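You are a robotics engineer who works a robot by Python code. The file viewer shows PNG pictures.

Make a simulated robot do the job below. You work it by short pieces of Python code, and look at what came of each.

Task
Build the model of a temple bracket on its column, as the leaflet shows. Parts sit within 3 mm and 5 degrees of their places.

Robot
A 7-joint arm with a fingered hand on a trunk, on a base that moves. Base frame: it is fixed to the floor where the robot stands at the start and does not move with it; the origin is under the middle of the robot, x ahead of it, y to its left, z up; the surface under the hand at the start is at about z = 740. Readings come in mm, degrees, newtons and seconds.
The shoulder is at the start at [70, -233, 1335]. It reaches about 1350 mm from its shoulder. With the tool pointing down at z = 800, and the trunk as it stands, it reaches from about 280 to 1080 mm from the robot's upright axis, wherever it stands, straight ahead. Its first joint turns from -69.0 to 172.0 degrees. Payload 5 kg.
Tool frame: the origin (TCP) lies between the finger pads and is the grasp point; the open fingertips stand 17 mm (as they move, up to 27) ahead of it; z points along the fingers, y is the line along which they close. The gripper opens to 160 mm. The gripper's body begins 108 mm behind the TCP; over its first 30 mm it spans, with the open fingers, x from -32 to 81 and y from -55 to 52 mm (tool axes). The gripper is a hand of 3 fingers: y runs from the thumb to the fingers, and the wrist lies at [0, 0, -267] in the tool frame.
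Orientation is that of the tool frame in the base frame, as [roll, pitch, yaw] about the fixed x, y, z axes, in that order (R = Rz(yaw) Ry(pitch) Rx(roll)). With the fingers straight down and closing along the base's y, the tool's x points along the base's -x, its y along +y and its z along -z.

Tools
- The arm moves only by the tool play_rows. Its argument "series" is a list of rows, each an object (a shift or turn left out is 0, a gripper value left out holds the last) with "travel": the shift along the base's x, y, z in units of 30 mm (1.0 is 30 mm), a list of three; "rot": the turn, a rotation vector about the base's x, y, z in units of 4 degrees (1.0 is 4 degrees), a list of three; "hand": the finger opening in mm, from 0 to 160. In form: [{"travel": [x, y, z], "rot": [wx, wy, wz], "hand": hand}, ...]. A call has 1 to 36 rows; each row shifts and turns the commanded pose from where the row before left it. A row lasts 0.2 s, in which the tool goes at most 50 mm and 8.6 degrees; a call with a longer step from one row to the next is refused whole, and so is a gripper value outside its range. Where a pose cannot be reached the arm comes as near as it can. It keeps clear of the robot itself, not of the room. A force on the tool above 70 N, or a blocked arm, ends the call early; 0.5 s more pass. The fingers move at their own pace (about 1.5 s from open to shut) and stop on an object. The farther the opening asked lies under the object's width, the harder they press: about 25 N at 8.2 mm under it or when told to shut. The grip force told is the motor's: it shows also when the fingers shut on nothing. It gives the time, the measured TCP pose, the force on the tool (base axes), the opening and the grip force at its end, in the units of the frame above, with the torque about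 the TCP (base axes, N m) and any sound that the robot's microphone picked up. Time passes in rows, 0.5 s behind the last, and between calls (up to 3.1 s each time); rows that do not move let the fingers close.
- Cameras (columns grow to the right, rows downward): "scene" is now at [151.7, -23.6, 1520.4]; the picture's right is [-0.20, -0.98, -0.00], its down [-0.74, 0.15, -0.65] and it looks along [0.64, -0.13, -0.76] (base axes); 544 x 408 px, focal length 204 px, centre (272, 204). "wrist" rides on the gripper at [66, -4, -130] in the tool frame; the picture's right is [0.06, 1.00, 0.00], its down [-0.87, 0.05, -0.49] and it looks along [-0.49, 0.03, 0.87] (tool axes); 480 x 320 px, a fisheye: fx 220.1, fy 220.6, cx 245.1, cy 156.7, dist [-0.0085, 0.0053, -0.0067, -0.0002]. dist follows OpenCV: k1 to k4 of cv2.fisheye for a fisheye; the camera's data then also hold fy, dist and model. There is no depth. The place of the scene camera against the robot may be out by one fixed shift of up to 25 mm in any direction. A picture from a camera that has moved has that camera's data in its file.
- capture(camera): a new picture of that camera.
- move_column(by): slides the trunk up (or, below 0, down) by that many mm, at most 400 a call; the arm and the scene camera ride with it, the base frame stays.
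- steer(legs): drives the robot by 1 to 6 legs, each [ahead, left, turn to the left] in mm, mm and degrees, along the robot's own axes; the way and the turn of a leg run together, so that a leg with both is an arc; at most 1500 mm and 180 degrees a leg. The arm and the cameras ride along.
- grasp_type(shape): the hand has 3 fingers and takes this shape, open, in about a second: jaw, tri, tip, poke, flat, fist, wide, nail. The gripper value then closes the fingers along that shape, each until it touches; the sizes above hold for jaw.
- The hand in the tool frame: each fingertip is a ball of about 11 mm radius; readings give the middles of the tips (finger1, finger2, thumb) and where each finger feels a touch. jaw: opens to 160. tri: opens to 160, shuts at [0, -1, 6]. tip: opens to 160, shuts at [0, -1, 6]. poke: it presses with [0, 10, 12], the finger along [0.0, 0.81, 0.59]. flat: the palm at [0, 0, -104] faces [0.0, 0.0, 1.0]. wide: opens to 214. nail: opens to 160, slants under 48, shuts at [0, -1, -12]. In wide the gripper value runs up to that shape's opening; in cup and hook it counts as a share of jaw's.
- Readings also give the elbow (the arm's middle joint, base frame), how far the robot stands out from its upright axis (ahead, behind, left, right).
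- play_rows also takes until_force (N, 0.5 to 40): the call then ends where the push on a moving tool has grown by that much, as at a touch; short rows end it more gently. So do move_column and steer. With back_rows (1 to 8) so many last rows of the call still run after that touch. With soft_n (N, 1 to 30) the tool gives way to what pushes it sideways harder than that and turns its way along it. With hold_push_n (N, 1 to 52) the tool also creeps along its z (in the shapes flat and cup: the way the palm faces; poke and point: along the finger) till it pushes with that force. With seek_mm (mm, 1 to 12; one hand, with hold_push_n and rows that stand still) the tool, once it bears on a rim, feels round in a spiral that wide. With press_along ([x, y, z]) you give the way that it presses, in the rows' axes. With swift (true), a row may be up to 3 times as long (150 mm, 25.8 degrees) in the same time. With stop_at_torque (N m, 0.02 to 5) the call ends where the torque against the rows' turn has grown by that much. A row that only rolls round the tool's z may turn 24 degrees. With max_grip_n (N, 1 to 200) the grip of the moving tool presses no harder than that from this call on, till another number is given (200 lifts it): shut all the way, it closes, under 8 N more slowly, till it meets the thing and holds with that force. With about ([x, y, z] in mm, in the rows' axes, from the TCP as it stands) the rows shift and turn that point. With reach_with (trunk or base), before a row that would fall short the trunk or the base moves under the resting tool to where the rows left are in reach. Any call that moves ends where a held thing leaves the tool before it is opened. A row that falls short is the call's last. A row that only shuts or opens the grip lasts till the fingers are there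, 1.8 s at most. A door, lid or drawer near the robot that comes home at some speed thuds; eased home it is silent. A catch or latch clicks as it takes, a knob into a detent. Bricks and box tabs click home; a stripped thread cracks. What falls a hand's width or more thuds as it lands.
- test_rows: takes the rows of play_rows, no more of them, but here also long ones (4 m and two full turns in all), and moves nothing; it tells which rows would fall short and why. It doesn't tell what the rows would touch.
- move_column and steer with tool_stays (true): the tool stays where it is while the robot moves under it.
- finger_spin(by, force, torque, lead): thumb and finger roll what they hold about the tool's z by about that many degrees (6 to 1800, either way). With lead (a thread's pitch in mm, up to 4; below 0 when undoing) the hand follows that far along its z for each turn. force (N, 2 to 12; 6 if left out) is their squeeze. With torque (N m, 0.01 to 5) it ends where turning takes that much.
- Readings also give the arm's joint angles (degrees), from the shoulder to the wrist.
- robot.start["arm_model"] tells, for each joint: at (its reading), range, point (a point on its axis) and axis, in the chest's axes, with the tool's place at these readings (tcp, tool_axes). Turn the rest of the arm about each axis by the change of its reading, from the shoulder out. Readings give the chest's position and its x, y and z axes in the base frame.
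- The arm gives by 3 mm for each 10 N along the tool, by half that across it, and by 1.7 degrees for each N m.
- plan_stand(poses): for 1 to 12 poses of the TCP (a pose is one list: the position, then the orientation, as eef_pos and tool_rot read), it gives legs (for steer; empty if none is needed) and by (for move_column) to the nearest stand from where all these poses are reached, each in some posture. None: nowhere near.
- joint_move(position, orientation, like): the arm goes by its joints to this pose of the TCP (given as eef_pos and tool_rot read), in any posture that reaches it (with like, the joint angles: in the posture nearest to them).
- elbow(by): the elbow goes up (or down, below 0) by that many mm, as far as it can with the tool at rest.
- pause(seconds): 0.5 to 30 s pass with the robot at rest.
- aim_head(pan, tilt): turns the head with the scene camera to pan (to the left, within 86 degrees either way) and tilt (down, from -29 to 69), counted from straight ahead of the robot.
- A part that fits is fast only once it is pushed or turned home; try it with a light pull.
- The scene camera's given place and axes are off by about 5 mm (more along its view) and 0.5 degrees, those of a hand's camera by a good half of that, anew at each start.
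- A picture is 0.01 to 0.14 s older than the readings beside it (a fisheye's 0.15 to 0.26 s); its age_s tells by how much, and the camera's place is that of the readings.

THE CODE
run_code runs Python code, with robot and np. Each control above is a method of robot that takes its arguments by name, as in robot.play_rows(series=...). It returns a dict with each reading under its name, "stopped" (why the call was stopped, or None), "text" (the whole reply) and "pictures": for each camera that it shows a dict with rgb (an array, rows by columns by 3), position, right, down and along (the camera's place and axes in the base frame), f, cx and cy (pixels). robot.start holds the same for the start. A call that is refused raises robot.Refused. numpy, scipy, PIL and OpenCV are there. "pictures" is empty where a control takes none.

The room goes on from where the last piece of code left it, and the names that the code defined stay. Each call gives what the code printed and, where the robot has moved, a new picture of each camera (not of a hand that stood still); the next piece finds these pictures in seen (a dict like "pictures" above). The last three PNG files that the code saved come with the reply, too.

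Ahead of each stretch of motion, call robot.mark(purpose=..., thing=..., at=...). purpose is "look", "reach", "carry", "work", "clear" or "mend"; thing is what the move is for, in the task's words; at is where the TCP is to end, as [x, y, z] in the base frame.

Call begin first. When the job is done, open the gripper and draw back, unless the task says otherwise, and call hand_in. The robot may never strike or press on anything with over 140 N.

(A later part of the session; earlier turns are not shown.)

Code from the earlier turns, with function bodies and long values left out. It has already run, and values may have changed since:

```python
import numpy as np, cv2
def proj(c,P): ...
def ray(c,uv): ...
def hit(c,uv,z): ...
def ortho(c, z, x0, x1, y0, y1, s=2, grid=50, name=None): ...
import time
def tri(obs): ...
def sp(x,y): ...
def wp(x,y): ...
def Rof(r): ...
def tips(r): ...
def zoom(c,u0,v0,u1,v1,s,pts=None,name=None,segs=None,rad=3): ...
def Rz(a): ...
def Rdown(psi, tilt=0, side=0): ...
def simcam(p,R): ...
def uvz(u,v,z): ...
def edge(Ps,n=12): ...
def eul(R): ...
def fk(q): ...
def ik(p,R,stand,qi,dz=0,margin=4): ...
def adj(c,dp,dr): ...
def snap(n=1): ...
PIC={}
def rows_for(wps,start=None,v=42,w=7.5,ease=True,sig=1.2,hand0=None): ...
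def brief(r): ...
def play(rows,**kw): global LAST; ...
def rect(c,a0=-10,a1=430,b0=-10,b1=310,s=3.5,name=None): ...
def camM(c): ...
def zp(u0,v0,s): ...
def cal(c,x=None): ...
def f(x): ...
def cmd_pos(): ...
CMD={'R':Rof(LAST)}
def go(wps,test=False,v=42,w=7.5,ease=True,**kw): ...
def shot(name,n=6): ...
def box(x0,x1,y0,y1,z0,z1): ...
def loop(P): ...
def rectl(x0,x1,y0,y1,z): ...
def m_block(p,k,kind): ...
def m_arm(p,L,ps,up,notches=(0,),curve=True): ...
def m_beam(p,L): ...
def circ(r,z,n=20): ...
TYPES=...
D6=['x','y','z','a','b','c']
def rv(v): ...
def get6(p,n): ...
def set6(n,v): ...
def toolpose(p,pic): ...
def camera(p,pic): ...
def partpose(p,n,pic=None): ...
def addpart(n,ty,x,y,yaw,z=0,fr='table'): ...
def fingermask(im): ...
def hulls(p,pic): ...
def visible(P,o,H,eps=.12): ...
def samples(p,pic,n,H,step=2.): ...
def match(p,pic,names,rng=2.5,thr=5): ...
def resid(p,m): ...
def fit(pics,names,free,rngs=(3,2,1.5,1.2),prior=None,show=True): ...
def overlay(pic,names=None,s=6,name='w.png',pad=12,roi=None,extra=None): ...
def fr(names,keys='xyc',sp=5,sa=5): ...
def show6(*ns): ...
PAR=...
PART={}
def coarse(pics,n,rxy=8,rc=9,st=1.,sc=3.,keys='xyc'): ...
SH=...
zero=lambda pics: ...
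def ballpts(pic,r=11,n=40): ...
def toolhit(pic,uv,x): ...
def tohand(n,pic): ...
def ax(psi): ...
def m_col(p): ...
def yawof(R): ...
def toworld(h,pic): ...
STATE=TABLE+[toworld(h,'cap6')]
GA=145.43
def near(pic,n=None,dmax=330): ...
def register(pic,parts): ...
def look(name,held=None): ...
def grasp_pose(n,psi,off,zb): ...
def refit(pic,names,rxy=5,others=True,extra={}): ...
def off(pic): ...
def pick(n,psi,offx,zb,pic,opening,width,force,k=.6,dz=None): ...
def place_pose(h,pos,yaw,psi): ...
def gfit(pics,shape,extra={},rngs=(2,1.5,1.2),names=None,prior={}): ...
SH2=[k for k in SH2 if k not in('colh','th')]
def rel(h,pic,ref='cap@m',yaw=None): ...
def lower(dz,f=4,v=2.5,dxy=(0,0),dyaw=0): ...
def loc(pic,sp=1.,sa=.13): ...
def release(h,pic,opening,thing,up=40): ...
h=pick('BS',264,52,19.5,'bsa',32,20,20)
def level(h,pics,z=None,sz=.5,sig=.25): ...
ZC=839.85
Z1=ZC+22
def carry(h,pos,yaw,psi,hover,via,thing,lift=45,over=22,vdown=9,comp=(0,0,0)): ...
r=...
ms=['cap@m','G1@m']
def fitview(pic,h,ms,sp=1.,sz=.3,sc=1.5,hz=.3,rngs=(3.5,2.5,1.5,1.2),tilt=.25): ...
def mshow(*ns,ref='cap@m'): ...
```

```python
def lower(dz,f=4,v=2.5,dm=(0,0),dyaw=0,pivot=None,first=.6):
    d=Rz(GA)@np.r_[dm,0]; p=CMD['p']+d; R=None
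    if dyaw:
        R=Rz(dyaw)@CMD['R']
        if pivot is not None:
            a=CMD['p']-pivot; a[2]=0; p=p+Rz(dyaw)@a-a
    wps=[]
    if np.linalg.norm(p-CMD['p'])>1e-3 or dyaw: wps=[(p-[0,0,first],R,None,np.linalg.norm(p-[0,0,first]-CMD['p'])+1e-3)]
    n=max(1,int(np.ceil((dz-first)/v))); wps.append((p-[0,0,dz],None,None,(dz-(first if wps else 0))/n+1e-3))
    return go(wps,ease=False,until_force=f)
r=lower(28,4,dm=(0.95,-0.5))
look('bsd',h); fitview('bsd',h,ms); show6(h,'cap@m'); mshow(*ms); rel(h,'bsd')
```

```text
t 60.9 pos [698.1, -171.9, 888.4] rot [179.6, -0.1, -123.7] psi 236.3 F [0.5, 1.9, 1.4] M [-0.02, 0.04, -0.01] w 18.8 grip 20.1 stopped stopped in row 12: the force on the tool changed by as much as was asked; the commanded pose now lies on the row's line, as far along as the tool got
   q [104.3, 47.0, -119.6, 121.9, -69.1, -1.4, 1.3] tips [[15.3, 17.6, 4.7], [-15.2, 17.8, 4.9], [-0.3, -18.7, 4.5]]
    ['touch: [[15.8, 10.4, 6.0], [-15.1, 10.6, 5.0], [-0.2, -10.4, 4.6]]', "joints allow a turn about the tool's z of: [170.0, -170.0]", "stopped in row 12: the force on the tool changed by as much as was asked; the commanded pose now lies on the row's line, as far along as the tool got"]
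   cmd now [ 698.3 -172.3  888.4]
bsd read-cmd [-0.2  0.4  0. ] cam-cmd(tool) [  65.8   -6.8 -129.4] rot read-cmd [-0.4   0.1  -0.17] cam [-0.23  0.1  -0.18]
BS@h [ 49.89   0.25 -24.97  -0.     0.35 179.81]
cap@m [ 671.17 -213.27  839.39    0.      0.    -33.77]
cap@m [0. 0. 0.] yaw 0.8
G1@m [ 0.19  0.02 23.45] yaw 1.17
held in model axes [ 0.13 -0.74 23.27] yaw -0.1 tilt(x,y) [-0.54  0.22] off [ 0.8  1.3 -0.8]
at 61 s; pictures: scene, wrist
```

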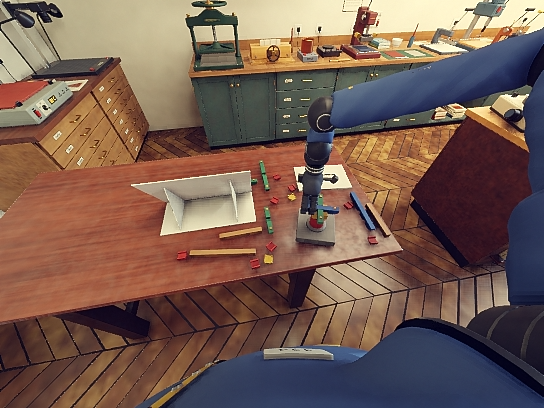

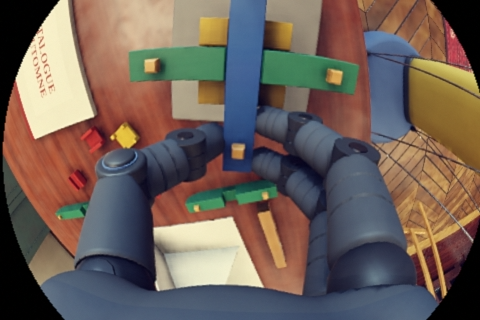

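```python
def turn(dyaw,pivot,dm=(0,0),dz=0,n=2):
    a=CMD['p']-np.r_[pivot[:2],CMD['p'][2]]; p=CMD['p']+Rz(dyaw)@a-a+Rz(GA)@np.r_[dm,dz]
    return go([(p,Rz(dyaw)@CMD['R'],None,np.linalg.norm(p-CMD['p'])/n+1e-3)],ease=False)
robot.mark(purpose="work",thing="short blue arm",at=CMD['p'].round().tolist())
r=turn(-1.5,get6(PAR,'cap@m')[:3],dm=(0,0.6))
look('bse',h); fitview('bse',h,ms); show6(h,'cap@m','COL'); mshow(*ms); rel(h,'bse')
```

```text
t 61.7 pos [699.2, -173.6, 888.4] rot [179.3, 0.0, -125.3] psi 234.7 F [1.8, 2.7, 3.0] M [-0.01, 0.05, 0.05] w 18.8 grip 20.4 stopped None
   q [104.1, 47.2, -119.4, 121.7, -69.1, -1.2, 2.5] tips [[15.3, 17.6, 4.7], [-15.2, 17.8, 4.9], [-0.3, -18.7, 4.5]]
    ['touch: [[16.7, 12.0, 6.9], [-14.7, 9.8, 5.7], [0.1, -10.4, 4.5]]', "joints allow a turn about the tool's z of: [170.0, -170.0]"]
bse read-cmd [ 0.2 -0.1  0. ] cam-cmd(tool) [  66.6   -7.1 -129.8] rot read-cmd [-0.7   0.   -0.07] cam [-0.42  0.05 -0.05]
BS@h [ 49.88   0.71 -25.02  -0.02   0.44 180.3 ]
cap@m [ 671.29 -213.38  839.19    0.      0.    -34.18]
COL [ 670.88 -213.78    0.      0.      0.    -34.69]
cap@m [0. 0. 0.] yaw 0.39
G1@m [ 0.35  0.05 23.92] yaw 0.62
held in model axes [ 0.44 -0.39 23.55] yaw -0.61 tilt(x,y) [-0.77  0.38] off [ 0.5  1.8 -0.7]
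at 62 s; pictures: scene, wrist
```

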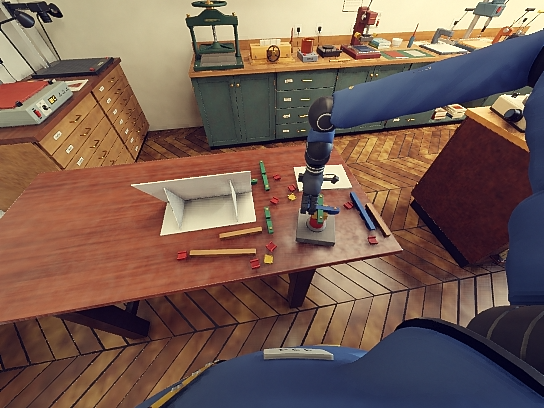

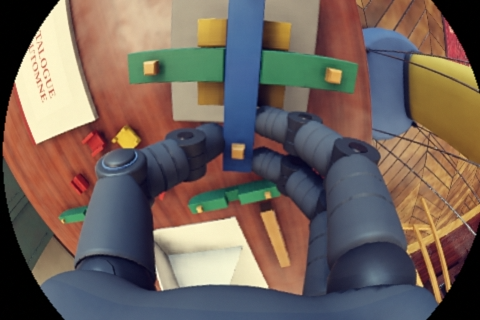

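```python
n=toworld(h,'bse'); STATE.append(n); PAR[n+'.z']=PAR['G1@m.z']
robot.mark(purpose="clear",thing="short blue arm",at=(CMD['p']+[0,0,45]).round().tolist())
d=np.r_[-0.3,-0.4,1.5]
r=play([{'travel':(d/30).tolist()},{'hand':15},{'hand':21},{'hand':32}]); CMD['p']=CMD['p']+d
r=go([(CMD['p']+[0,0,24],None,None)],v=14)
look('m1'); ms=['cap@m','G1@m','BS@m']; fitview('m1',None,ms,sz=1); show6('cap@m'); mshow(*ms); overlay('m1',roi=[120,0,370,160],s=4)
for n in ['R1','R2','R3','R4','R5','R6','R7','R8','Y1','Y2']: show6(n)
```

```text
t 63.3 pos [699.4, -174.1, 888.5] rot [179.4, -0.1, -125.3] psi 234.7 F [1.0, 0.3, 1.1] M [-0.01, 0.01, -0.03] w 33.5 grip 0.0 stopped None
   q [104.2, 47.3, -119.4, 121.7, -69.2, -1.2, 2.4] tips [[15.2, 28.7, 6.2], [-15.1, 26.1, 6.1], [0.3, -27.0, 5.1]]
    ['mean force: [0.8, 0.88, 1.01]', 'touch: [[22.7, 28.3, 13.9], -, -]', "joints allow a turn about the tool's z of: [170.0, -170.0]"]
t 64.4 pos [698.9, -173.5, 912.4] rot [179.4, 0.0, -125.2] psi 234.8 F [-0.1, -0.7, 0.8] M [-0.01, 0.01, 0.0] w 33.0 grip 0.1 stopped None
   q [106.0, 47.9, -118.2, 122.7, -70.8, 0.7, 3.0] tips [[15.0, 27.4, 6.2], [-15.1, 26.1, 6.1], [-0.1, -26.9, 5.7]]
    ["joints allow a turn about the tool's z of: [170.0, -170.0]"]
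m1 read-cmd [ 0.2  0.4 -1.5] cam-cmd(tool) [  67.    -6.3 -129.4] rot read-cmd [-0.6   0.   -0.17] cam [-0.43 -0.05 -0.08]
cap@m [ 671.5  -213.13  838.98    0.      0.    -32.85]
cap@m [0. 0. 0.] yaw 1.72
G1@m [ 0.31  0.45 24.42] yaw 1.73
BS@m [-0.11 -0.04 23.48] yaw 1.43
R1 [627.12  90.09   0.     0.     0.    80.65]
R2 [668.92   1.26   0.     0.     0.   -69.21]
R3 [784.22 339.6    0.     0.     0.    73.8 ]
R4 [ 889.75 -121.45    0.      0.      0.     29.59]
R5 [ 929.31 -241.01    0.      0.      0.     -3.16]
R6 [1037.91 -208.77    0.      0.      0.    -90.89]
R7 [ 707.28 -434.06    0.      0.      0.     99.63]
R8 [ 507.6  -392.72    0.      0.      0.     71.77]
Y1 [ 872.88 -209.76    0.      0.      0.      4.86]
Y2 [623.34  34.8    0.     0.     0.   -31.13]
at 64 s; pictures: scene, wrist, w.png
```

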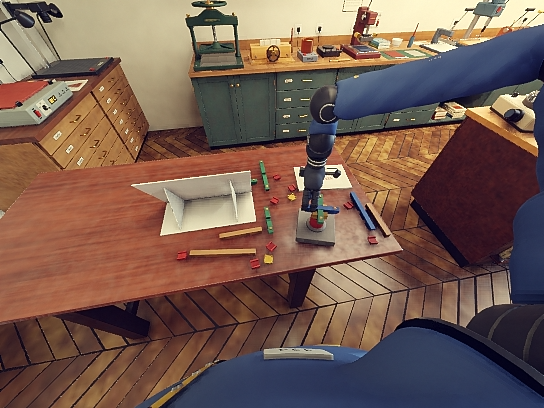

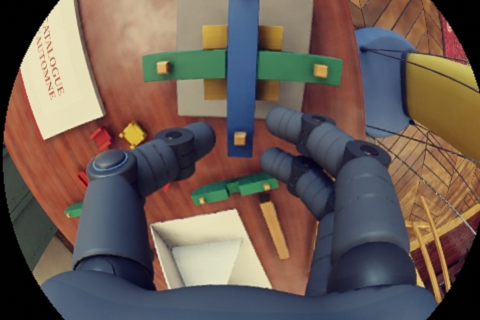

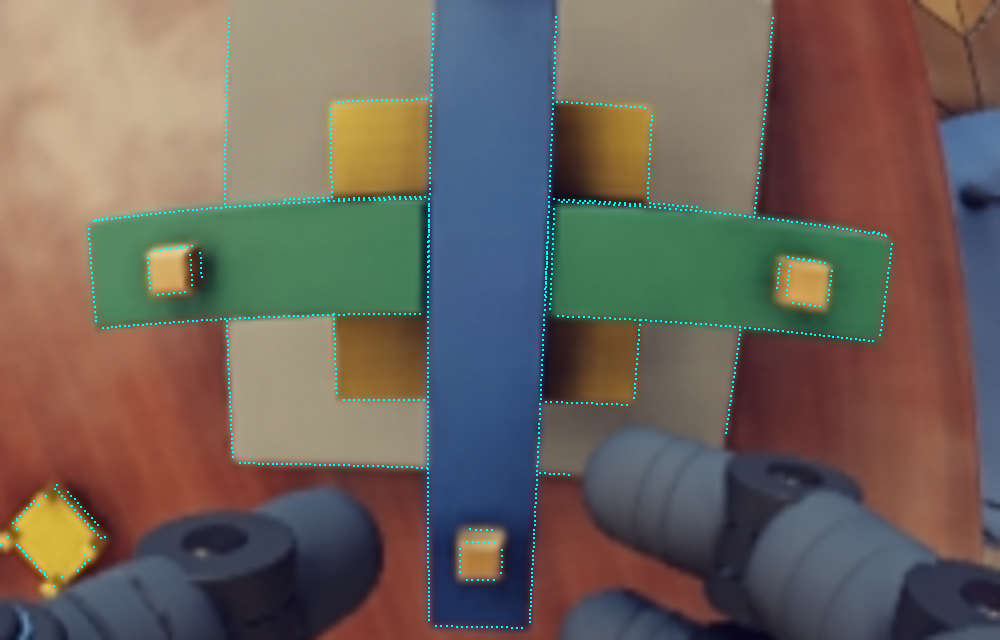

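```python
GA=145.35
def reach(n,psi,offx,zb,opening,via,thing,hover=22,name=None,over=45):
    g,Rg=grasp_pose(n,psi,offx,zb)
    robot.mark(purpose="reach",thing=thing,at=g.round().tolist())
    r=go(via+[(g+[0,0,hover+over],Rg,opening),(g+[0,0,hover+over*.35],Rg,opening,26),(g+[0,0,hover],Rg,opening,10)])
    if r:
        name=name or n.lower()+'a'; look(name); old=get6(PAR,n); refit(name,[n]); print(n,'refit by',(get6(PAR,n)-old).round(2),'off',*[x.round(2) for x in off(name)]); return name
pic=reach('R4',210,0,13.7,44,[(CMD['p']+[8,4,14],None,None,20),((800,-140,890),Rdown(220),42)],"small red block")
overlay(pic,roi=[130,40,350,220],s=4);
```

```text
t 66.9 pos [889.8, -120.3, 780.5] rot [179.4, -0.3, -150.2] psi 209.8 F [0.1, 0.2, -0.9] M [0.0, 0.0, 0.0] w 45.5 grip 0.0 stopped None
   q [93.7, 29.3, -117.6, 92.8, -64.3, 2.3, 18.9] tips [[16.2, 32.6, 5.4], [-14.8, 32.6, 6.1], [0.3, -33.3, 5.0]]
    ["joints allow a turn about the tool's z of: [160.0, -200.0]"]
r4a read-cmd [ 0.3  0.7 -1.1] cam-cmd(tool) [  65.4   -4.7 -130.9] rot read-cmd [-0.6  0.3 -0.2] cam [-0.32  0.36 -0.2 ]
fit n 982 med|r| 0.15
R4 refit by [0.14 0.2  0.   0.   0.   1.04] off [-1.23  1.37  0.76] [0.17 0.72 0.2 ]
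at 67 s; pictures: scene, wrist, w.png
```

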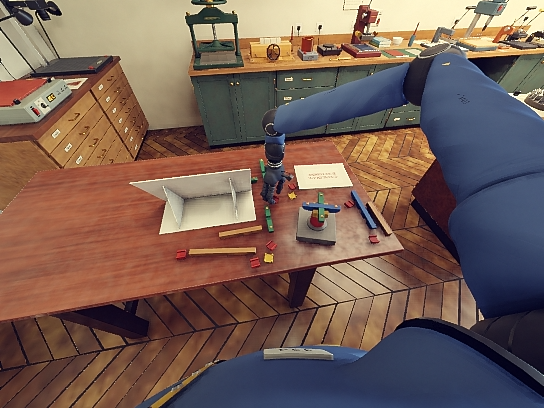

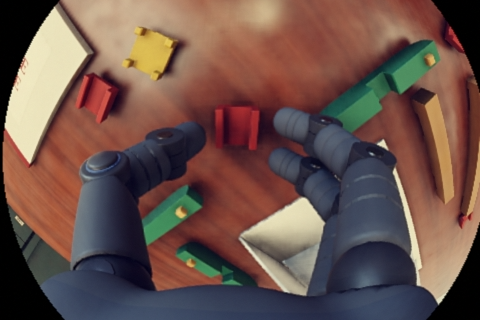

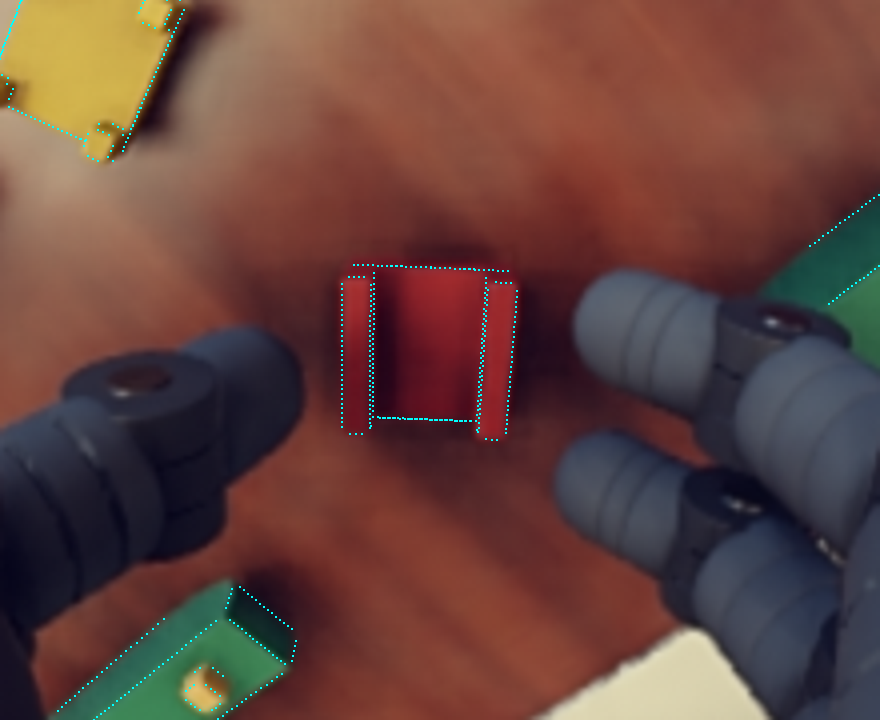

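```python
CMD['R']=CMD['R']@rv([-0.45,0.1,0])
def pick(n,psi,offx,zb,pic,opening,width,force,k=.6,bias=0):
    g,Rg=grasp_pose(n,psi,offx,zb); o,orot=off(pic)
    tgt=g-k*o+bias*Rg[:,1]; Rg=Rz(-orot[2]*.7)@Rg
    r=go([(np.r_[tgt[:2],(tgt[2]+CMD['p'][2])/2],Rg,opening),(tgt,None,opening)],v=11.9)
    r=play([{'hand':max(0,width-12)}],max_grip_n=force)
    nm=pic[:-1]+'b'; look(nm)
    old=get6(PAR,n); oth=[m for m in near(nm) if m!=n]
    fit([nm],oth+[n],{**fr([nm],D6,.6,.13),**fr(oth,'xyc',.01,.01),**fr([n],'xyc',3,3)},rngs=(3,2,1.5,1.2),show=False)
    print('moved by grip',(get6(PAR,n)-old).round(2),'off',off(nm)[0].round(1))
    h=tohand(n,nm); set6(n,old); STATE.remove(n); PIC[nm]['parts']=[m for m in PIC[nm]['parts'] if m!=n]+[h]; show6(h)
    return h
h=pick('R4',210,0,13.7,pic,42,32,10)
overlay('r4b',roi=[180,80,310,200],s=7);
```

```text
t 68.0 pos [890.0, -121.2, 758.3] rot [-179.9, 0.0, -149.6] psi 210.4 F [-0.1, -0.6, 0.0] M [0.01, 0.05, 0.0] w 43.2 grip 0.0 stopped None
   q [92.1, 29.0, -118.0, 91.8, -62.9, 0.6, 17.8] tips [[15.2, 31.1, 5.7], [-15.2, 31.3, 6.5], [0.1, -32.8, 4.6]]
    ['touch: [[16.5, 30.2, 17.6], -, -]', "joints allow a turn about the tool's z of: [160.0, -200.0]"]
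t 68.8 pos [890.0, -120.6, 757.9] rot [-179.9, 0.0, -149.7] psi 210.3 F [-0.6, 0.1, 0.7] M [0.0, 0.04, 0.02] w 31.9 grip 10.1 stopped None
   q [92.0, 29.0, -118.0, 91.8, -62.9, 0.5, 17.8] tips [[15.4, 24.9, 6.2], [-15.0, 25.0, 4.3], [0.1, -25.1, 4.2]]
    ['mean force: [0.07, 0.33, 1.25]', 'touch: [[15.0, 17.8, 8.2], [-14.4, 16.1, 5.2], [-0.3, -15.9, 3.9]]', "joints allow a turn about the tool's z of: [160.0, -200.0]"]
r4b read-cmd [-0.4  1.  -1.3] cam-cmd(tool) [  65.5   -4.5 -128.2] rot read-cmd [0.1  0.   0.19] cam [ 0.15 -0.11  0.17]
moved by grip [-0.26  0.35  0.    0.    0.    0.16] off [-0.7  1.  -2. ]
R4@h [   0.21    0.19  -17.07   -0.11   -0.04 -179.49]
at 69 s; pictures: scene, wrist, w.png
```

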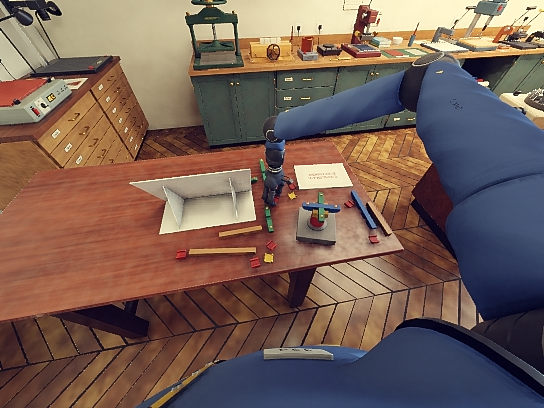

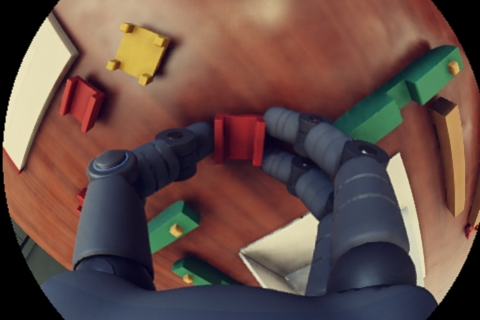

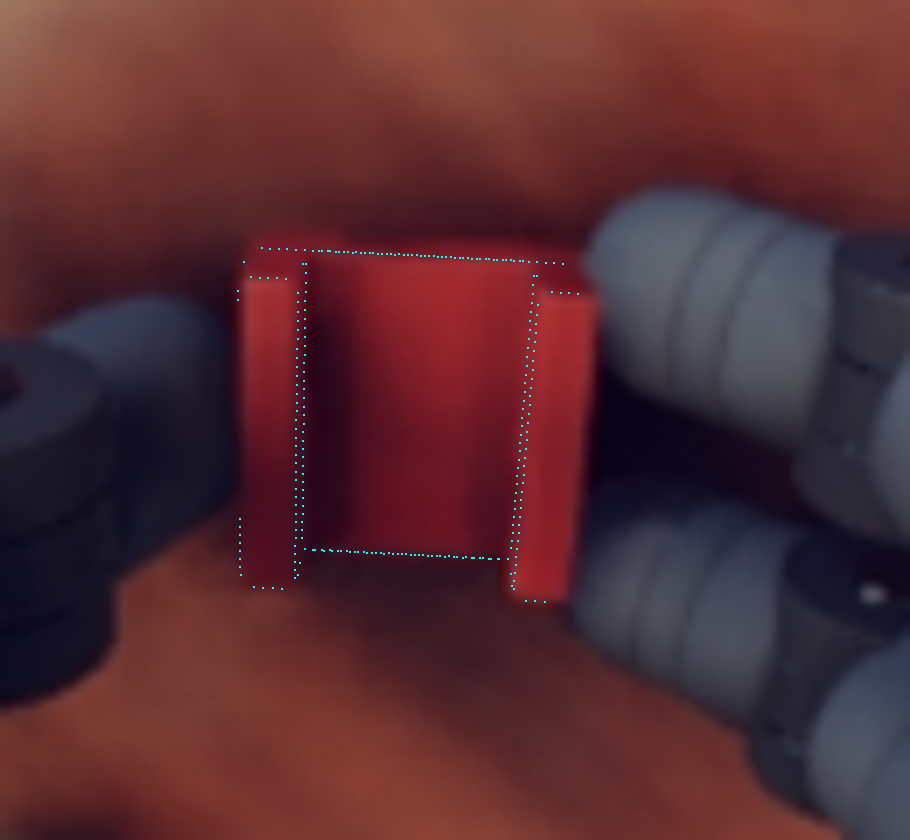

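```python
PAR.update(tz=741,ah=24,ch=34,chf=22,cht=12.3,sh=18,shf=10,sht=6.3,nd=12.2,ph=6.5,he=12,bh=22,plh=33.4,pw=8,pt=7.8,swb=24)
ZC=841.; Z1=863.; Z2=887.; Z3=897.; Z4=921.; Z5=931.
PAR['cap@m.z']=ZC; PAR['G1@m.z']=Z1; PAR['BS@m.z']=Z1; PAR[h+'.z']=-17.3
for k in ('cap@h','G1@h','BS@h'): PAR[k+'.z']+=.9
def peg(n,side):
    t,R=partpose(PAR,n); d=R[:,0]*(1 if R[:,0]@side>0 else -1); return t+d*(PAR['pl'] if PART[n][0]=='gl' else 54.1)+[0,0,24],yawof(R)
GX=ax(GA); BY=ax(GA+90)
pos,yw=peg('G1@m',-GX); print(pos,yw)
r=carry(h,pos,yw-.8,147,9.5,[((810,-190,925),Rdown(175),None)],"small red block",lift=40)
if r:
    look('r4c',h); fitview('r4c',h,ms,sz=.01); show6(h,'cap@m'); mshow(*ms); overlay('r4c',roi=[120,0,370,200],s=4)
```

```text
[ 716.43694187 -242.66371709  887.        ] 147.1578926085644
t 72.5 pos [716.2, -243.1, 913.8] rot [-179.9, -0.1, 145.9] psi 145.9 F [-0.4, 0.4, 0.6] M [0.01, -0.02, -0.02] w 31.2 grip 9.6 stopped None
   q [108.5, 51.9, -120.2, 117.7, -71.5, 2.7, 83.0] tips [[15.6, 23.8, 5.9], [-15.0, 25.0, 4.3], [0.1, -25.1, 4.2]]
    ['touch: [[15.4, 16.0, 5.9], [-15.3, 15.7, 5.1], [0.5, -15.4, 4.3]]', "joints allow a turn about the tool's z of: [90.0, -250.0]"]
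r4c read-cmd [-0.5 -0.5  0. ] cam-cmd(tool) [  64.4   -5.4 -128.6] rot read-cmd [ 0.1   0.1  -0.05] cam [0.41 0.03 0.06]
R4@h [  -0.56   -0.12  -17.33   -0.11   -0.08 -179.17]
cap@m [ 671.33 -213.69  841.      0.      0.    -33.01]
cap@m [0. 0. 0.] yaw 1.64
G1@m [ 0.48  0.06 22.  ] yaw 1.18
BS@m [-0.11 -0.4  22.  ] yaw 1.14
at 72 s; pictures: scene, wrist, w.png
```

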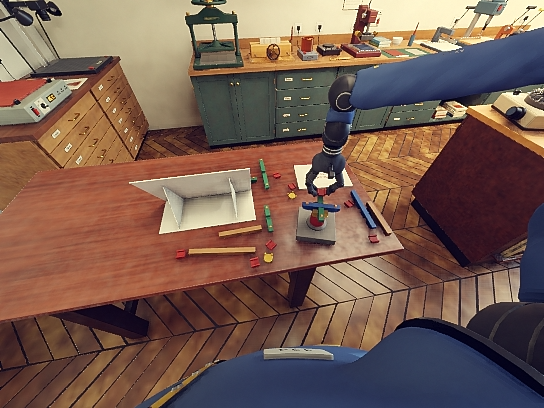

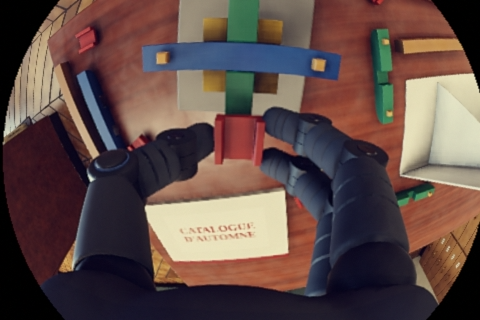

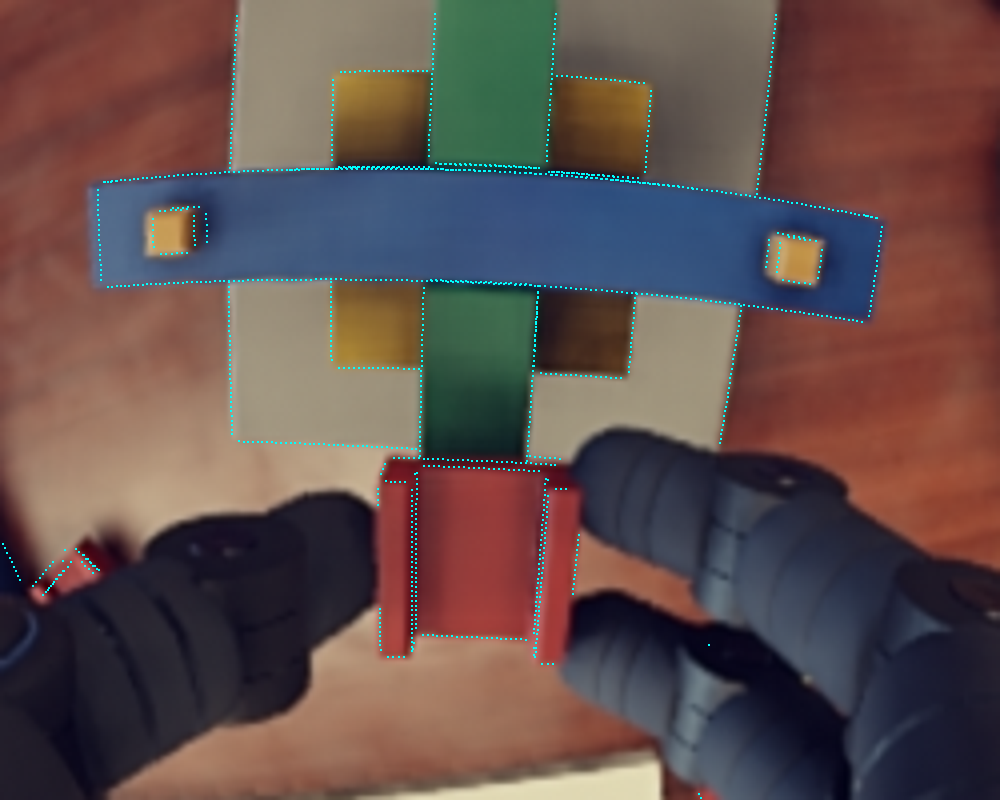

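```python
_match=match
def match(p,pic,names,rng=2.5,thr=5): return _match(p,pic,[n for n in names if n not in PIC[pic].get('skip',())],rng,thr)
for k in ['g1c','g1d','bsc','bsd','bse']: PIC[k]['skip']=['cap@m','G1@m','BS@m','BS@h']
PIC['g1c']['skip']=['G1@m']; 
PART['cap@0']=('cap','world'); set6('cap@0',[670.75,-214.29,841,0,0,-34.55])
for k in ['g1c','g1d']: PIC[k]['parts']=[('cap@0' if n=='cap@m' else n) for n in PIC[k]['parts']]
PIC['r4b']['skip']=['R4@h']
# bottom edges lie in shadow: leave them out
_samples=samples
def samples(p,pic,n,H,step=2.):
    s=_samples(p,pic,n,H,step)
    if s is None or PART[n][1]!='table': return s
    E=np.array(TYPES[PART[n][0]][0](p)[0],float); k=E[s[0]][:,:,2].max(1)>.5
    return tuple(x[k] for x in s) if k.any() else None
PB=['start','stand','leaf1','leaf2','cap0','cap1','cap2','cap3','cap6','g1a','g1b','g1c','g1d','bsa','bsc','m1','r4a','r4b','r4c']
names=sorted({n for p in PB for n in PIC[p]['parts']})
ex={'tz':.4}
for n in names:
    if PART[n][1]=='tool': ex.update(fr([n],'ab',1,.3)); PAR[n+'.a']=0.; PAR[n+'.b']=0.
    if PART[n][1]=='world': ex[n+'.z']=3
t0=time.time(); sd=gfit(PB,SH+SH2,extra=ex,prior={'tz':741}); print(time.time()-t0)
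show6('mount','COL','cap@0','cap@m','G1@m','BS@m','cap@h','G1@h',h); print({k:float(round(PAR[k],1)) for k in SH+SH2+['tz']})
print({k:get6(PAR,k)[:3].round(1).tolist() for k in PB})
```

```text
fit n 14184 med|r| 0.19
22.75886344909668
mount [  64.1    -0.1  -130.79    0.02   -0.24   -0.22]
COL [ 670.79 -214.07    0.      0.      0.    -34.74]
cap@0 [ 670.71 -214.34  840.73    0.      0.    -34.35]
cap@m [ 671.31 -213.7   839.93    0.      0.    -32.72]
G1@m [ 670.71 -213.6   864.29    0.      0.    147.09]
BS@m [ 671.03 -214.07  864.36    0.      0.     56.68]
cap@h [  0.39  -0.22 -23.48   0.02   0.78  90.11]
G1@h [ 52.69  -0.33 -22.47   0.11   0.38 179.98]
R4@h [  -0.     -0.26  -17.      0.01   -0.04 -179.04]
{'cw': 58.2, 'ch': 34.4, 'chf': 22.9, 'csl': 20.9, 'cht': 12.8, 'cwb': 42.1, 'sw': 32.0, 'sh': 18.5, 'shf': 10.5, 'ssl': 21.2, 'sht': 6.2, 'swb': 24.2, 'aw': 20.1, 'ah': 24.5, 'nw': 20.9, 'nd': 13.1, 'he': 12.4, 'pt': 7.9, 'ph': 6.4, 'Ls': 144.4, 'ps': 54.2, 'Ll': 240.2, 'pl': 102.0, 'Lb': 144.8, 'pb': 54.4, 'Lbl': 221.5, 'bw': 20.1, 'bh': 22.8, 'Lws': 180.2, 'Lwl': 260.0, 'plw': 159.3, 'plh': 33.4, 'colr': 28.5, 'coldz': 5.5, 'colri': 25.0, 'tw': 15.9, 'tz': 740.9}
{'start': [0.5, 0.3, -0.9], 'stand': [-0.4, -0.3, 1.0], 'leaf1': [0.4, -1.2, -0.3], 'leaf2': [-0.2, 0.3, 0.6], 'cap0': [0.5, 0.9, -1.2], 'cap1': [0.5, -0.9, 0.2], 'cap2': [1.2, -0.4, 1.0], 'cap3': [0.1, 0.6, 0.4], 'cap6': [-0.5, -0.6, 0.9], 'g1a': [-0.3, 1.1, 0.6], 'g1b': [-0.3, -0.3, 0.3], 'g1c': [-0.2, 0.3, -0.2], 'g1d': [0.4, 0.5, -1.1], 'bsa': [-0.4, 0.4, 0.7], 'bsc': [0.0, -0.3, 0.4], 'm1': [0.2, 0.1, -2.4], 'r4a': [-1.0, -0.2, 0.9], 'r4b': [-0.7, -0.4, -1.0], 'r4c': [0.7, 0.5, 0.3]}
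at 72 s; pictures: none, as the robot has not moved
```

```python
def peg(n,side):
    t,R=partpose(PAR,n); d=R[:,0]*(1 if R[:,0]@side>0 else -1); return t+d*(102.0 if PART[n][0]=='gl' else 54.1)+[0,0,PAR['ah']],yawof(R)
def err(h,pic,pos,yw):
    t,R=partpose(PAR,h,pic); e=Rz(GA).T@(np.asarray(pos)-t); dy=(yw-yawof(R)+45)%90-45
    print('to go (model axes)',e.round(2),'yaw',round(dy,2),'tilt',np.degrees((Rz(GA).T@R[:,2])[:2]).round(2),'off',(Rz(GA).T@off(pic)[0]).round(1)); return e,dy
pos,yw=peg('G1@m',-GX); e,dy=err(h,'r4c',pos,yw)
r=lower(12,4,2,dm=e[:2])
look('r4d',h); fitview('r4d',h,ms,sz=.01,hz=.2); e,dy=err(h,'r4d',*peg('G1@m',-GX)); mshow(*ms); show6(h)
```

```text
to go (model axes) [ 0.73  1.43 -7.79] yaw 0.3 tilt [-0.08 -0.22] off [-0.5 -0.6 -0.2]
t 74.2 pos [715.1, -244.1, 907.2] rot [-180.0, 0.0, 145.9] psi 145.9 F [0.6, -0.8, 2.0] M [0.0, 0.05, 0.03] w 31.2 grip 10.3 stopped stopped in row 6: the force on the tool changed by as much as was asked; the commanded pose now lies on the row's line, as far along as the tool got
   q [107.9, 52.1, -120.2, 117.7, -71.2, 2.1, 82.8] tips [[15.6, 23.8, 5.9], [-15.0, 25.0, 4.3], [0.1, -25.1, 4.2]]
    ['touch: [[14.7, 15.6, 5.6], [-14.8, 16.1, 4.1], [-0.9, -16.1, 4.3]]', "joints allow a turn about the tool's z of: [90.0, -250.0]", "stopped in row 6: the force on the tool changed by as much as was asked; the commanded pose now lies on the row's line, as far along as the tool got"]
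   cmd now [ 715.6 -244.   906.8]
r4d read-cmd [-0.5 -0.1  0.4] cam-cmd(tool) [  65.4   -4.5 -130.7] rot read-cmd [ 0.   -0.   -0.05] cam [ 0.36 -0.04  0.05]
to go (model axes) [ 0.47  0.34 -1.3 ] yaw -0.37 tilt [-0.17 -0.18] off [ 0.5 -0.4  0.3]
cap@m [0. 0. 0.] yaw 0.79
G1@m [ 1.26  0.18 24.36] yaw 0.78
BS@m [ 0.49  0.41 24.43] yaw 0.91
R4@h [  -0.17   -0.21  -17.     -0.01   -0.09 -179.32]
at 74 s; pictures: scene, wrist
```

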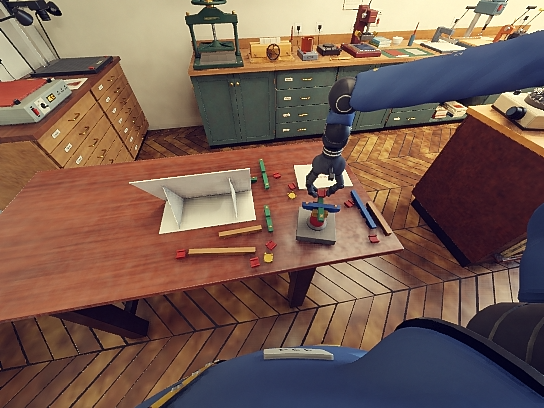

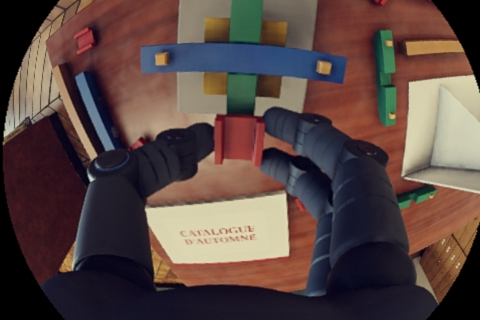

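```python
sav=dict(PAR)
sd=fit(['r4d'],near('r4d',dmax=420),{**fr(['r4d'],D6,1.,.13),**fr(ms,'xyzc',2,2),**fr(ms,'ab',2,3)},rngs=(2.5,1.5,1.2))
show6(*ms); print({k:round(float(v),2) for k,v in sd.items() if k[-1] in 'abz'})
I1=overlay('r4d',roi=[130,0,360,180],s=5,name='w.png')
PAR.update(sav)
print(robot.pause(seconds=0.5)['text'] if False else '')
```

```text
fit n 1088 med|r| 0.20
cap@m [ 670.62 -213.27  839.87    0.91    1.29  -33.73]
G1@m [ 669.84 -212.91  861.79    0.65    0.78  146.21]
BS@m [ 670.84 -213.86  864.36   -0.78   -0.09   56.19]
{'r4d.z': 0.13, 'r4d.a': 0.05, 'r4d.b': 0.08, 'cap@m.z': 0.45, 'G1@m.z': 0.93, 'BS@m.z': 0.23, 'cap@m.a': 1.16, 'cap@m.b': 1.04, 'G1@m.a': 2.3, 'G1@m.b': 1.97, 'BS@m.a': 0.39, 'BS@m.b': 0.33}
at 74 s; pictures: w.png
```

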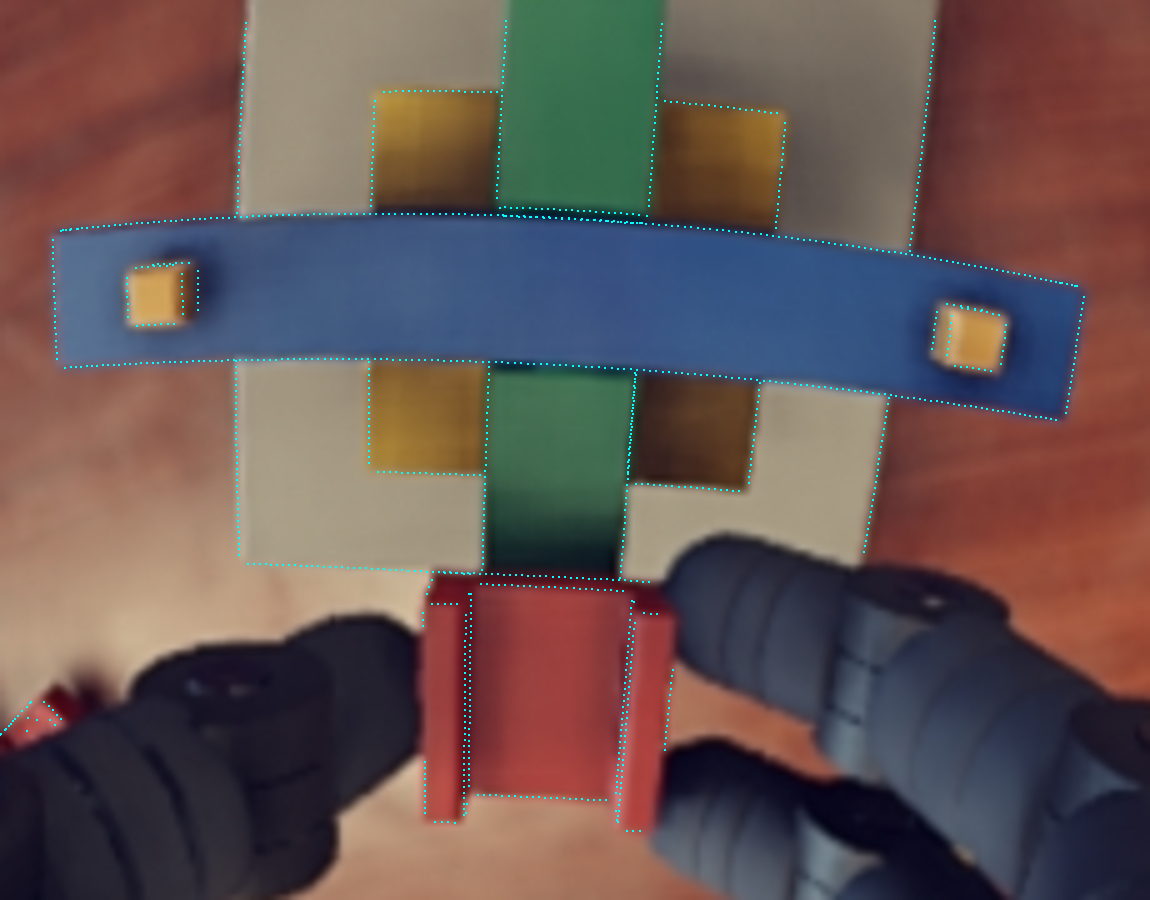

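```python
def mshow(*ns):
    for n in ns:
        t,R=partpose(PAR,n); print(n,(Rz(GA).T@(t-np.r_[get6(PAR,'COL')[:2],0])).round(2),'yaw',round((yawof(R)-GA+45)%90-45,2),end=' | ')
    print()
GA=145.3; GX=ax(GA); BY=ax(GA+90); mshow(*ms)
r=lower(2.5,4,1,dm=(-1.2,0.7),first=0.01)
look('r4e',h); fitview('r4e',h,ms,sz=.01,hz=.2); e,dy=err(h,'r4e',*peg('G1@m',-GX)); mshow(*ms); show6(h)
```

```text
cap@m [ -0.26  -0.57 839.93] yaw 0.84 | G1@m [  1.    -0.39 864.29] yaw 0.83 | BS@m [  0.23  -0.16 864.36] yaw 0.96 | 
t 75.2 pos [716.5, -244.9, 905.6] rot [-180.0, -0.1, 145.9] psi 145.9 F [0.9, -1.4, 3.5] M [-0.01, 0.03, 0.01] w 31.2 grip 10.0 stopped None
   q [107.7, 52.0, -120.2, 117.4, -71.2, 2.1, 82.6] tips [[15.6, 23.8, 5.9], [-15.0, 25.0, 4.3], [0.1, -25.1, 4.2]]
    ['touch: [[16.2, 15.5, 6.8], [-15.6, 16.1, 6.2], [-0.5, -16.0, 3.6]]', "joints allow a turn about the tool's z of: [90.0, -250.0]"]
r4e read-cmd [0.3 0.4 1.3] cam-cmd(tool) [  64.8   -3.9 -131.2] rot read-cmd [ 0.    0.1  -0.05] cam [0.37 0.05 0.06]
to go (model axes) [ 1.04  0.15 -0.08] yaw -0.58 tilt [-0.28 -0.18] off [ 0.3 -1.2  1.6]
cap@m [ -0.43  -0.61 839.93] yaw 1.25 | G1@m [  0.26  -0.55 864.29] yaw 0.9 | BS@m [ -0.38  -0.31 864.36] yaw 1.01 | 
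R4@h [  -0.13   -0.15  -17.03   -0.03   -0.21 -179.06]
at 75 s; pictures: scene, wrist
```

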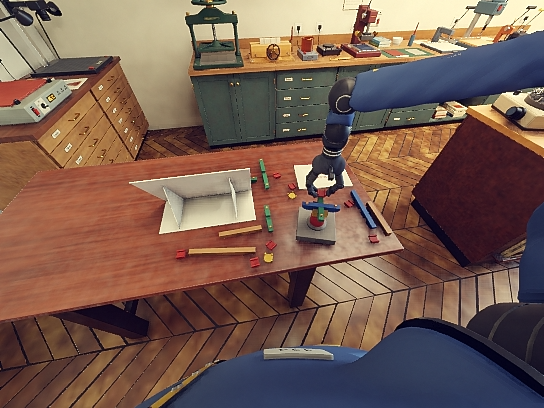

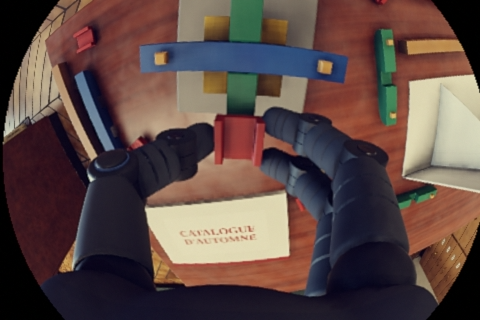

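```python
r=go([(CMD['p']+Rz(GA)@np.array([0.5,1.3,2.6]),None,None,1.6)],ease=False)
look('r4f',h); fitview('r4f',h,ms,sz=.01,hz=.2); e,dy=err(h,'r4f',*peg('G1@m',-GX)); mshow(*ms); show6(h)
```

```text
t 75.8 pos [716.1, -245.9, 908.0] rot [-180.0, -0.1, 145.9] psi 145.9 F [0.6, -0.2, 1.6] M [-0.02, 0.0, -0.04] w 31.2 grip 10.2 stopped None
   q [107.8, 52.2, -120.1, 117.6, -71.3, 2.1, 82.6] tips [[15.6, 23.8, 5.9], [-15.0, 25.0, 4.3], [0.1, -25.1, 4.2]]
    ['touch: [[15.4, 15.8, 5.8], [-15.0, 15.8, 6.0], [-0.2, -16.2, 4.5]]', "joints allow a turn about the tool's z of: [90.0, -250.0]"]
r4f read-cmd [1.  0.1 1.1] cam-cmd(tool) [  64.7   -5.  -130.2] rot read-cmd [ 0.    0.1  -0.05] cam [ 0.37  0.08 -0.09]
to go (model axes) [ 1.    0.24 -0.03] yaw -0.82 tilt [-0.44 -0.13] off [-0.1 -1.8 -1. ]
cap@m [ -0.63  -0.48 839.93] yaw 1.12 | G1@m [  0.26  -0.37 864.29] yaw 0.35 | BS@m [ -0.36  -0.26 864.36] yaw 0.63 | 
R4@h [  -0.16   -0.25  -17.03   -0.06   -0.31 -179.37]
at 76 s; pictures: scene, wrist
```

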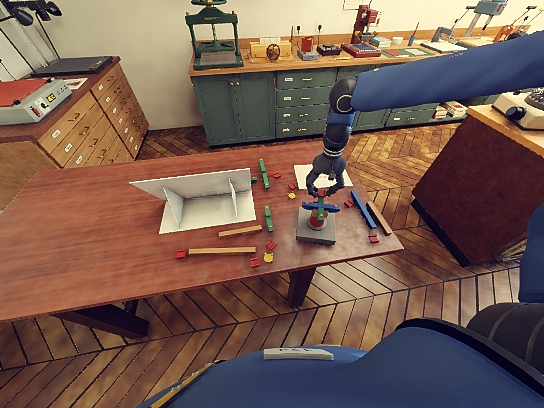

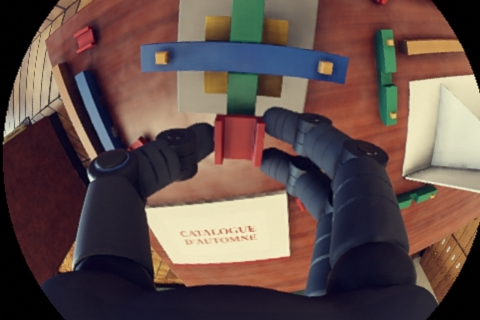

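```python
LAST=robot.pause(seconds=0.5); brief(LAST)
look('r4g',h); fitview('r4g',h,ms,sz=.01,hz=.2); e,dy=err(h,'r4g',*peg('G1@m',-GX)); mshow(*ms); show6(h)
print(PIC['r4g']['age_s'],PIC['r4f']['age_s'])
```

```text
t 76.3 pos [716.1, -245.9, 908.0] rot [-180.0, -0.1, 145.9] psi 145.9 F [0.5, -0.4, 1.1] M [0.01, -0.02, 0.01] w 31.2 grip 9.6 stopped None
   q [107.8, 52.2, -120.1, 117.6, -71.3, 2.1, 82.6] tips [[15.6, 23.8, 5.9], [-15.0, 25.0, 4.3], [0.1, -25.1, 4.2]]
    ['mean force: [0.32, 0.24, 1.23]', 'touch: [[15.6, 15.8, 5.7], [-15.6, 16.4, 6.1], [0.1, -16.5, 3.8]]']
r4g read-cmd [1.  0.1 1.1] cam-cmd(tool) [  64.7   -5.  -130.2] rot read-cmd [ 0.    0.1  -0.05] cam [ 0.38  0.08 -0.07]
to go (model axes) [ 0.79 -0.03 -0.63] yaw -1.12 tilt [-0.55 -0.11] off [ 0.1 -1.3 -0.4]
cap@m [ -0.68  -0.62 839.93] yaw 0.39 | G1@m [  0.41  -0.5  864.29] yaw -0.07 | BS@m [ -0.22  -0.26 864.36] yaw 0.28 | 
R4@h [  -0.02   -0.24  -17.05   -0.08   -0.4  -179.48]
0.223 0.21
at 76 s; pictures: scene, wrist
```

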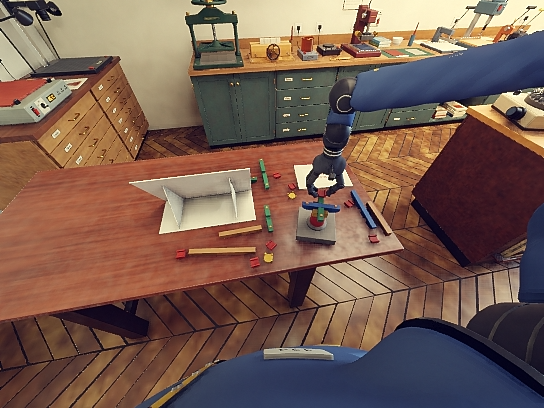

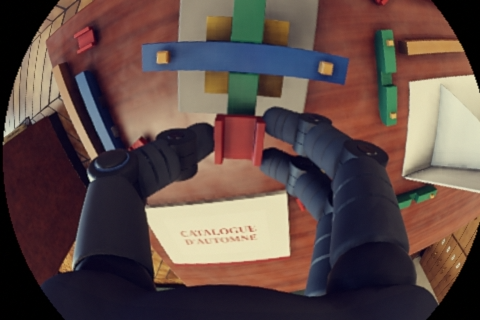

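```python
def go(wps,test=False,v=42,w=7.5,ease=True,settle=0,**kw):
    rows,_=rows_for(wps,start=(CMD['p'],CMD['R']),v=v,w=w,ease=ease)
    rows=rows+[{'travel':[0,0,0]}]*settle
    t=robot.test_rows(series=rows[:36])['text']
    if test or 'every row is in reach' not in t or len(rows)>36:
        print(len(rows),t); return None
    p0_=CMD['p'].copy(); r=play(rows,**kw)
    if r['stopped'] is None:
        CMD['p']=np.array(wps[-1][0],float)
        for w_ in wps:
            if w_[1] is not None: CMD['R']=w_[1]
    else:
        if 'in row 1:' not in r['stopped']:
            for w_ in wps[:1]:
                if w_[1] is not None: CMD['R']=w_[1]
        CMD['p']=cmd_pos(); print('   cmd now',CMD['p'].round(1))
    return r
def brief(r):
    R=Rof(r); ex=[l for l in r['text'].split('\n') if l.split(':')[0] not in ('time','eef_pos','tool_rot','wrist_force','moment','width','finger_force','shape','fingertips','joint angles','elbow','trunk travel left (down, up)','robot x, y, heading','stands out','chest position','chest axes','head pan, tilt') and not l.startswith(('joints allow','stopped'))]
    print('t',r['time'],'pos',r['eef_pos'],'rot',r['tool_rot'],'F',r['wrist_force'],'w',r['width'],'grip',r['finger_force'],'q7',r['joint angles'][6],(r['stopped'] or '')[:60],*ex)
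def shot(name,n=6):
    c=snap(n); c['cmd']=(CMD['p'].copy(),CMD['R'].copy()); PIC[name]=c; return c
def fitview(pic,h,ms,sp=1.,sz=.01,sc=1.5,hz=.2,rngs=(3.5,2.5,1.5,1.2),tilt=.15):
    ns=[n for n in near(pic,dmax=420)]; ms=[m for m in ms if m in ns]
    free={**fr([pic],D6,1.,.13),**fr(ms,'xyc',sp,sc),**{m+'.z':sz for m in ms}}; pr={}
    if h: free.update({**fr([h],'xyc',2,2),**fr([h],'ab',1,tilt),h+'.z':hz}); pr={h+'.a':0,h+'.b':0}
    return fit([pic],ns,free,rngs=rngs,show=False,prior=pr)
def reach(n,psi,offx,zb,opening,via,thing,hover=22,name=None,over=45,bias=0):
    g,Rg=grasp_pose(n,psi,offx,zb); g=g+bias*Rg[:,1]
    robot.mark(purpose="reach",thing=thing,at=g.round().tolist())
    r=go(via+[(g+[0,0,hover+over],Rg,opening),(g+[0,0,hover+over*.35],Rg,opening,26),(g+[0,0,hover],Rg,opening,10)],settle=1)
    if r:
        name=name or n.lower()+'a'; look(name); old=get6(PAR,n); refit(name,[n]); print(n,'refit by',(get6(PAR,n)-old).round(2),'off',*[x.round(2) for x in off(name)]); return name
def carry(h,pos,yaw,psi,hover,via,thing,lift=45,over=22,vdown=9,comp=(0,0,0)):
    pp,Rp=place_pose(h,pos,yaw,psi); pp=pp+comp
    robot.mark(purpose="carry",thing=thing,at=pp.round().tolist())
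    wps=[(CMD['p']+[0,0,lift],None,None,20)]+via+[(pp+[0,0,hover+over],Rp,None),(pp+[0,0,hover+over*.5],Rp,None,14),(pp+[0,0,hover],Rp,None,vdown*.6)]
    return go(wps,settle=1)
def lower(dz,f=2,v=2.5,dm=(0,0),dyaw=0,pivot=None,first=.3,settle=1):
    d=Rz(GA)@np.r_[dm,0]; p=CMD['p']+d; R=None
    if dyaw:
        R=Rz(dyaw)@CMD['R']
        if pivot is not None:
            a=CMD['p']-pivot; a[2]=0; p=p+Rz(dyaw)@a-a
    wps=[]
    if np.linalg.norm(p-CMD['p'])>1e-3 or dyaw: wps=[(p-[0,0,first],R,None,np.linalg.norm(p-[0,0,first]-CMD['p'])+1e-3)]
    n=max(1,int(np.ceil((dz-first)/v))); wps.append((p-[0,0,dz],None,None,(dz-(first if wps else 0))/n+1e-3))
    return go(wps,ease=False,until_force=f,settle=settle)
n=release(h,'r4g',43,"small red block"); PAR[n+'.z']=888.8; ms.append(n)
pic=reach('R6',269,0,15,43,[(CMD['p']+[0,0,30],None,None,16),((880,-225,905),Rdown(205),None)],"small red block")
overlay(pic,roi=[130,40,350,220],s=3);
```

```text
t 77.6 pos [713.8, -246.8, 907.5] rot [-179.9, -0.1, 145.9] F [-1.0, 0.3, 0.5] w 43.1 grip 0.0 q7 82.5  mean force: [0.26, 0.0, 0.32]
t 83.4 pos [1039.0, -208.0, 785.9] rot [179.9, 0.1, -91.2] F [0.1, 0.4, -1.0] w 42.3 grip 0.0 q7 -56.2 
fit n 644 med|r| 0.24
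R6 refit by [ 0.6  -0.16  0.    0.    0.    0.06] off [ 0.24  0.27 -0.75] [ 0.03  0.14 -0.16]
at 83 s; pictures: scene, wrist, w.png
```

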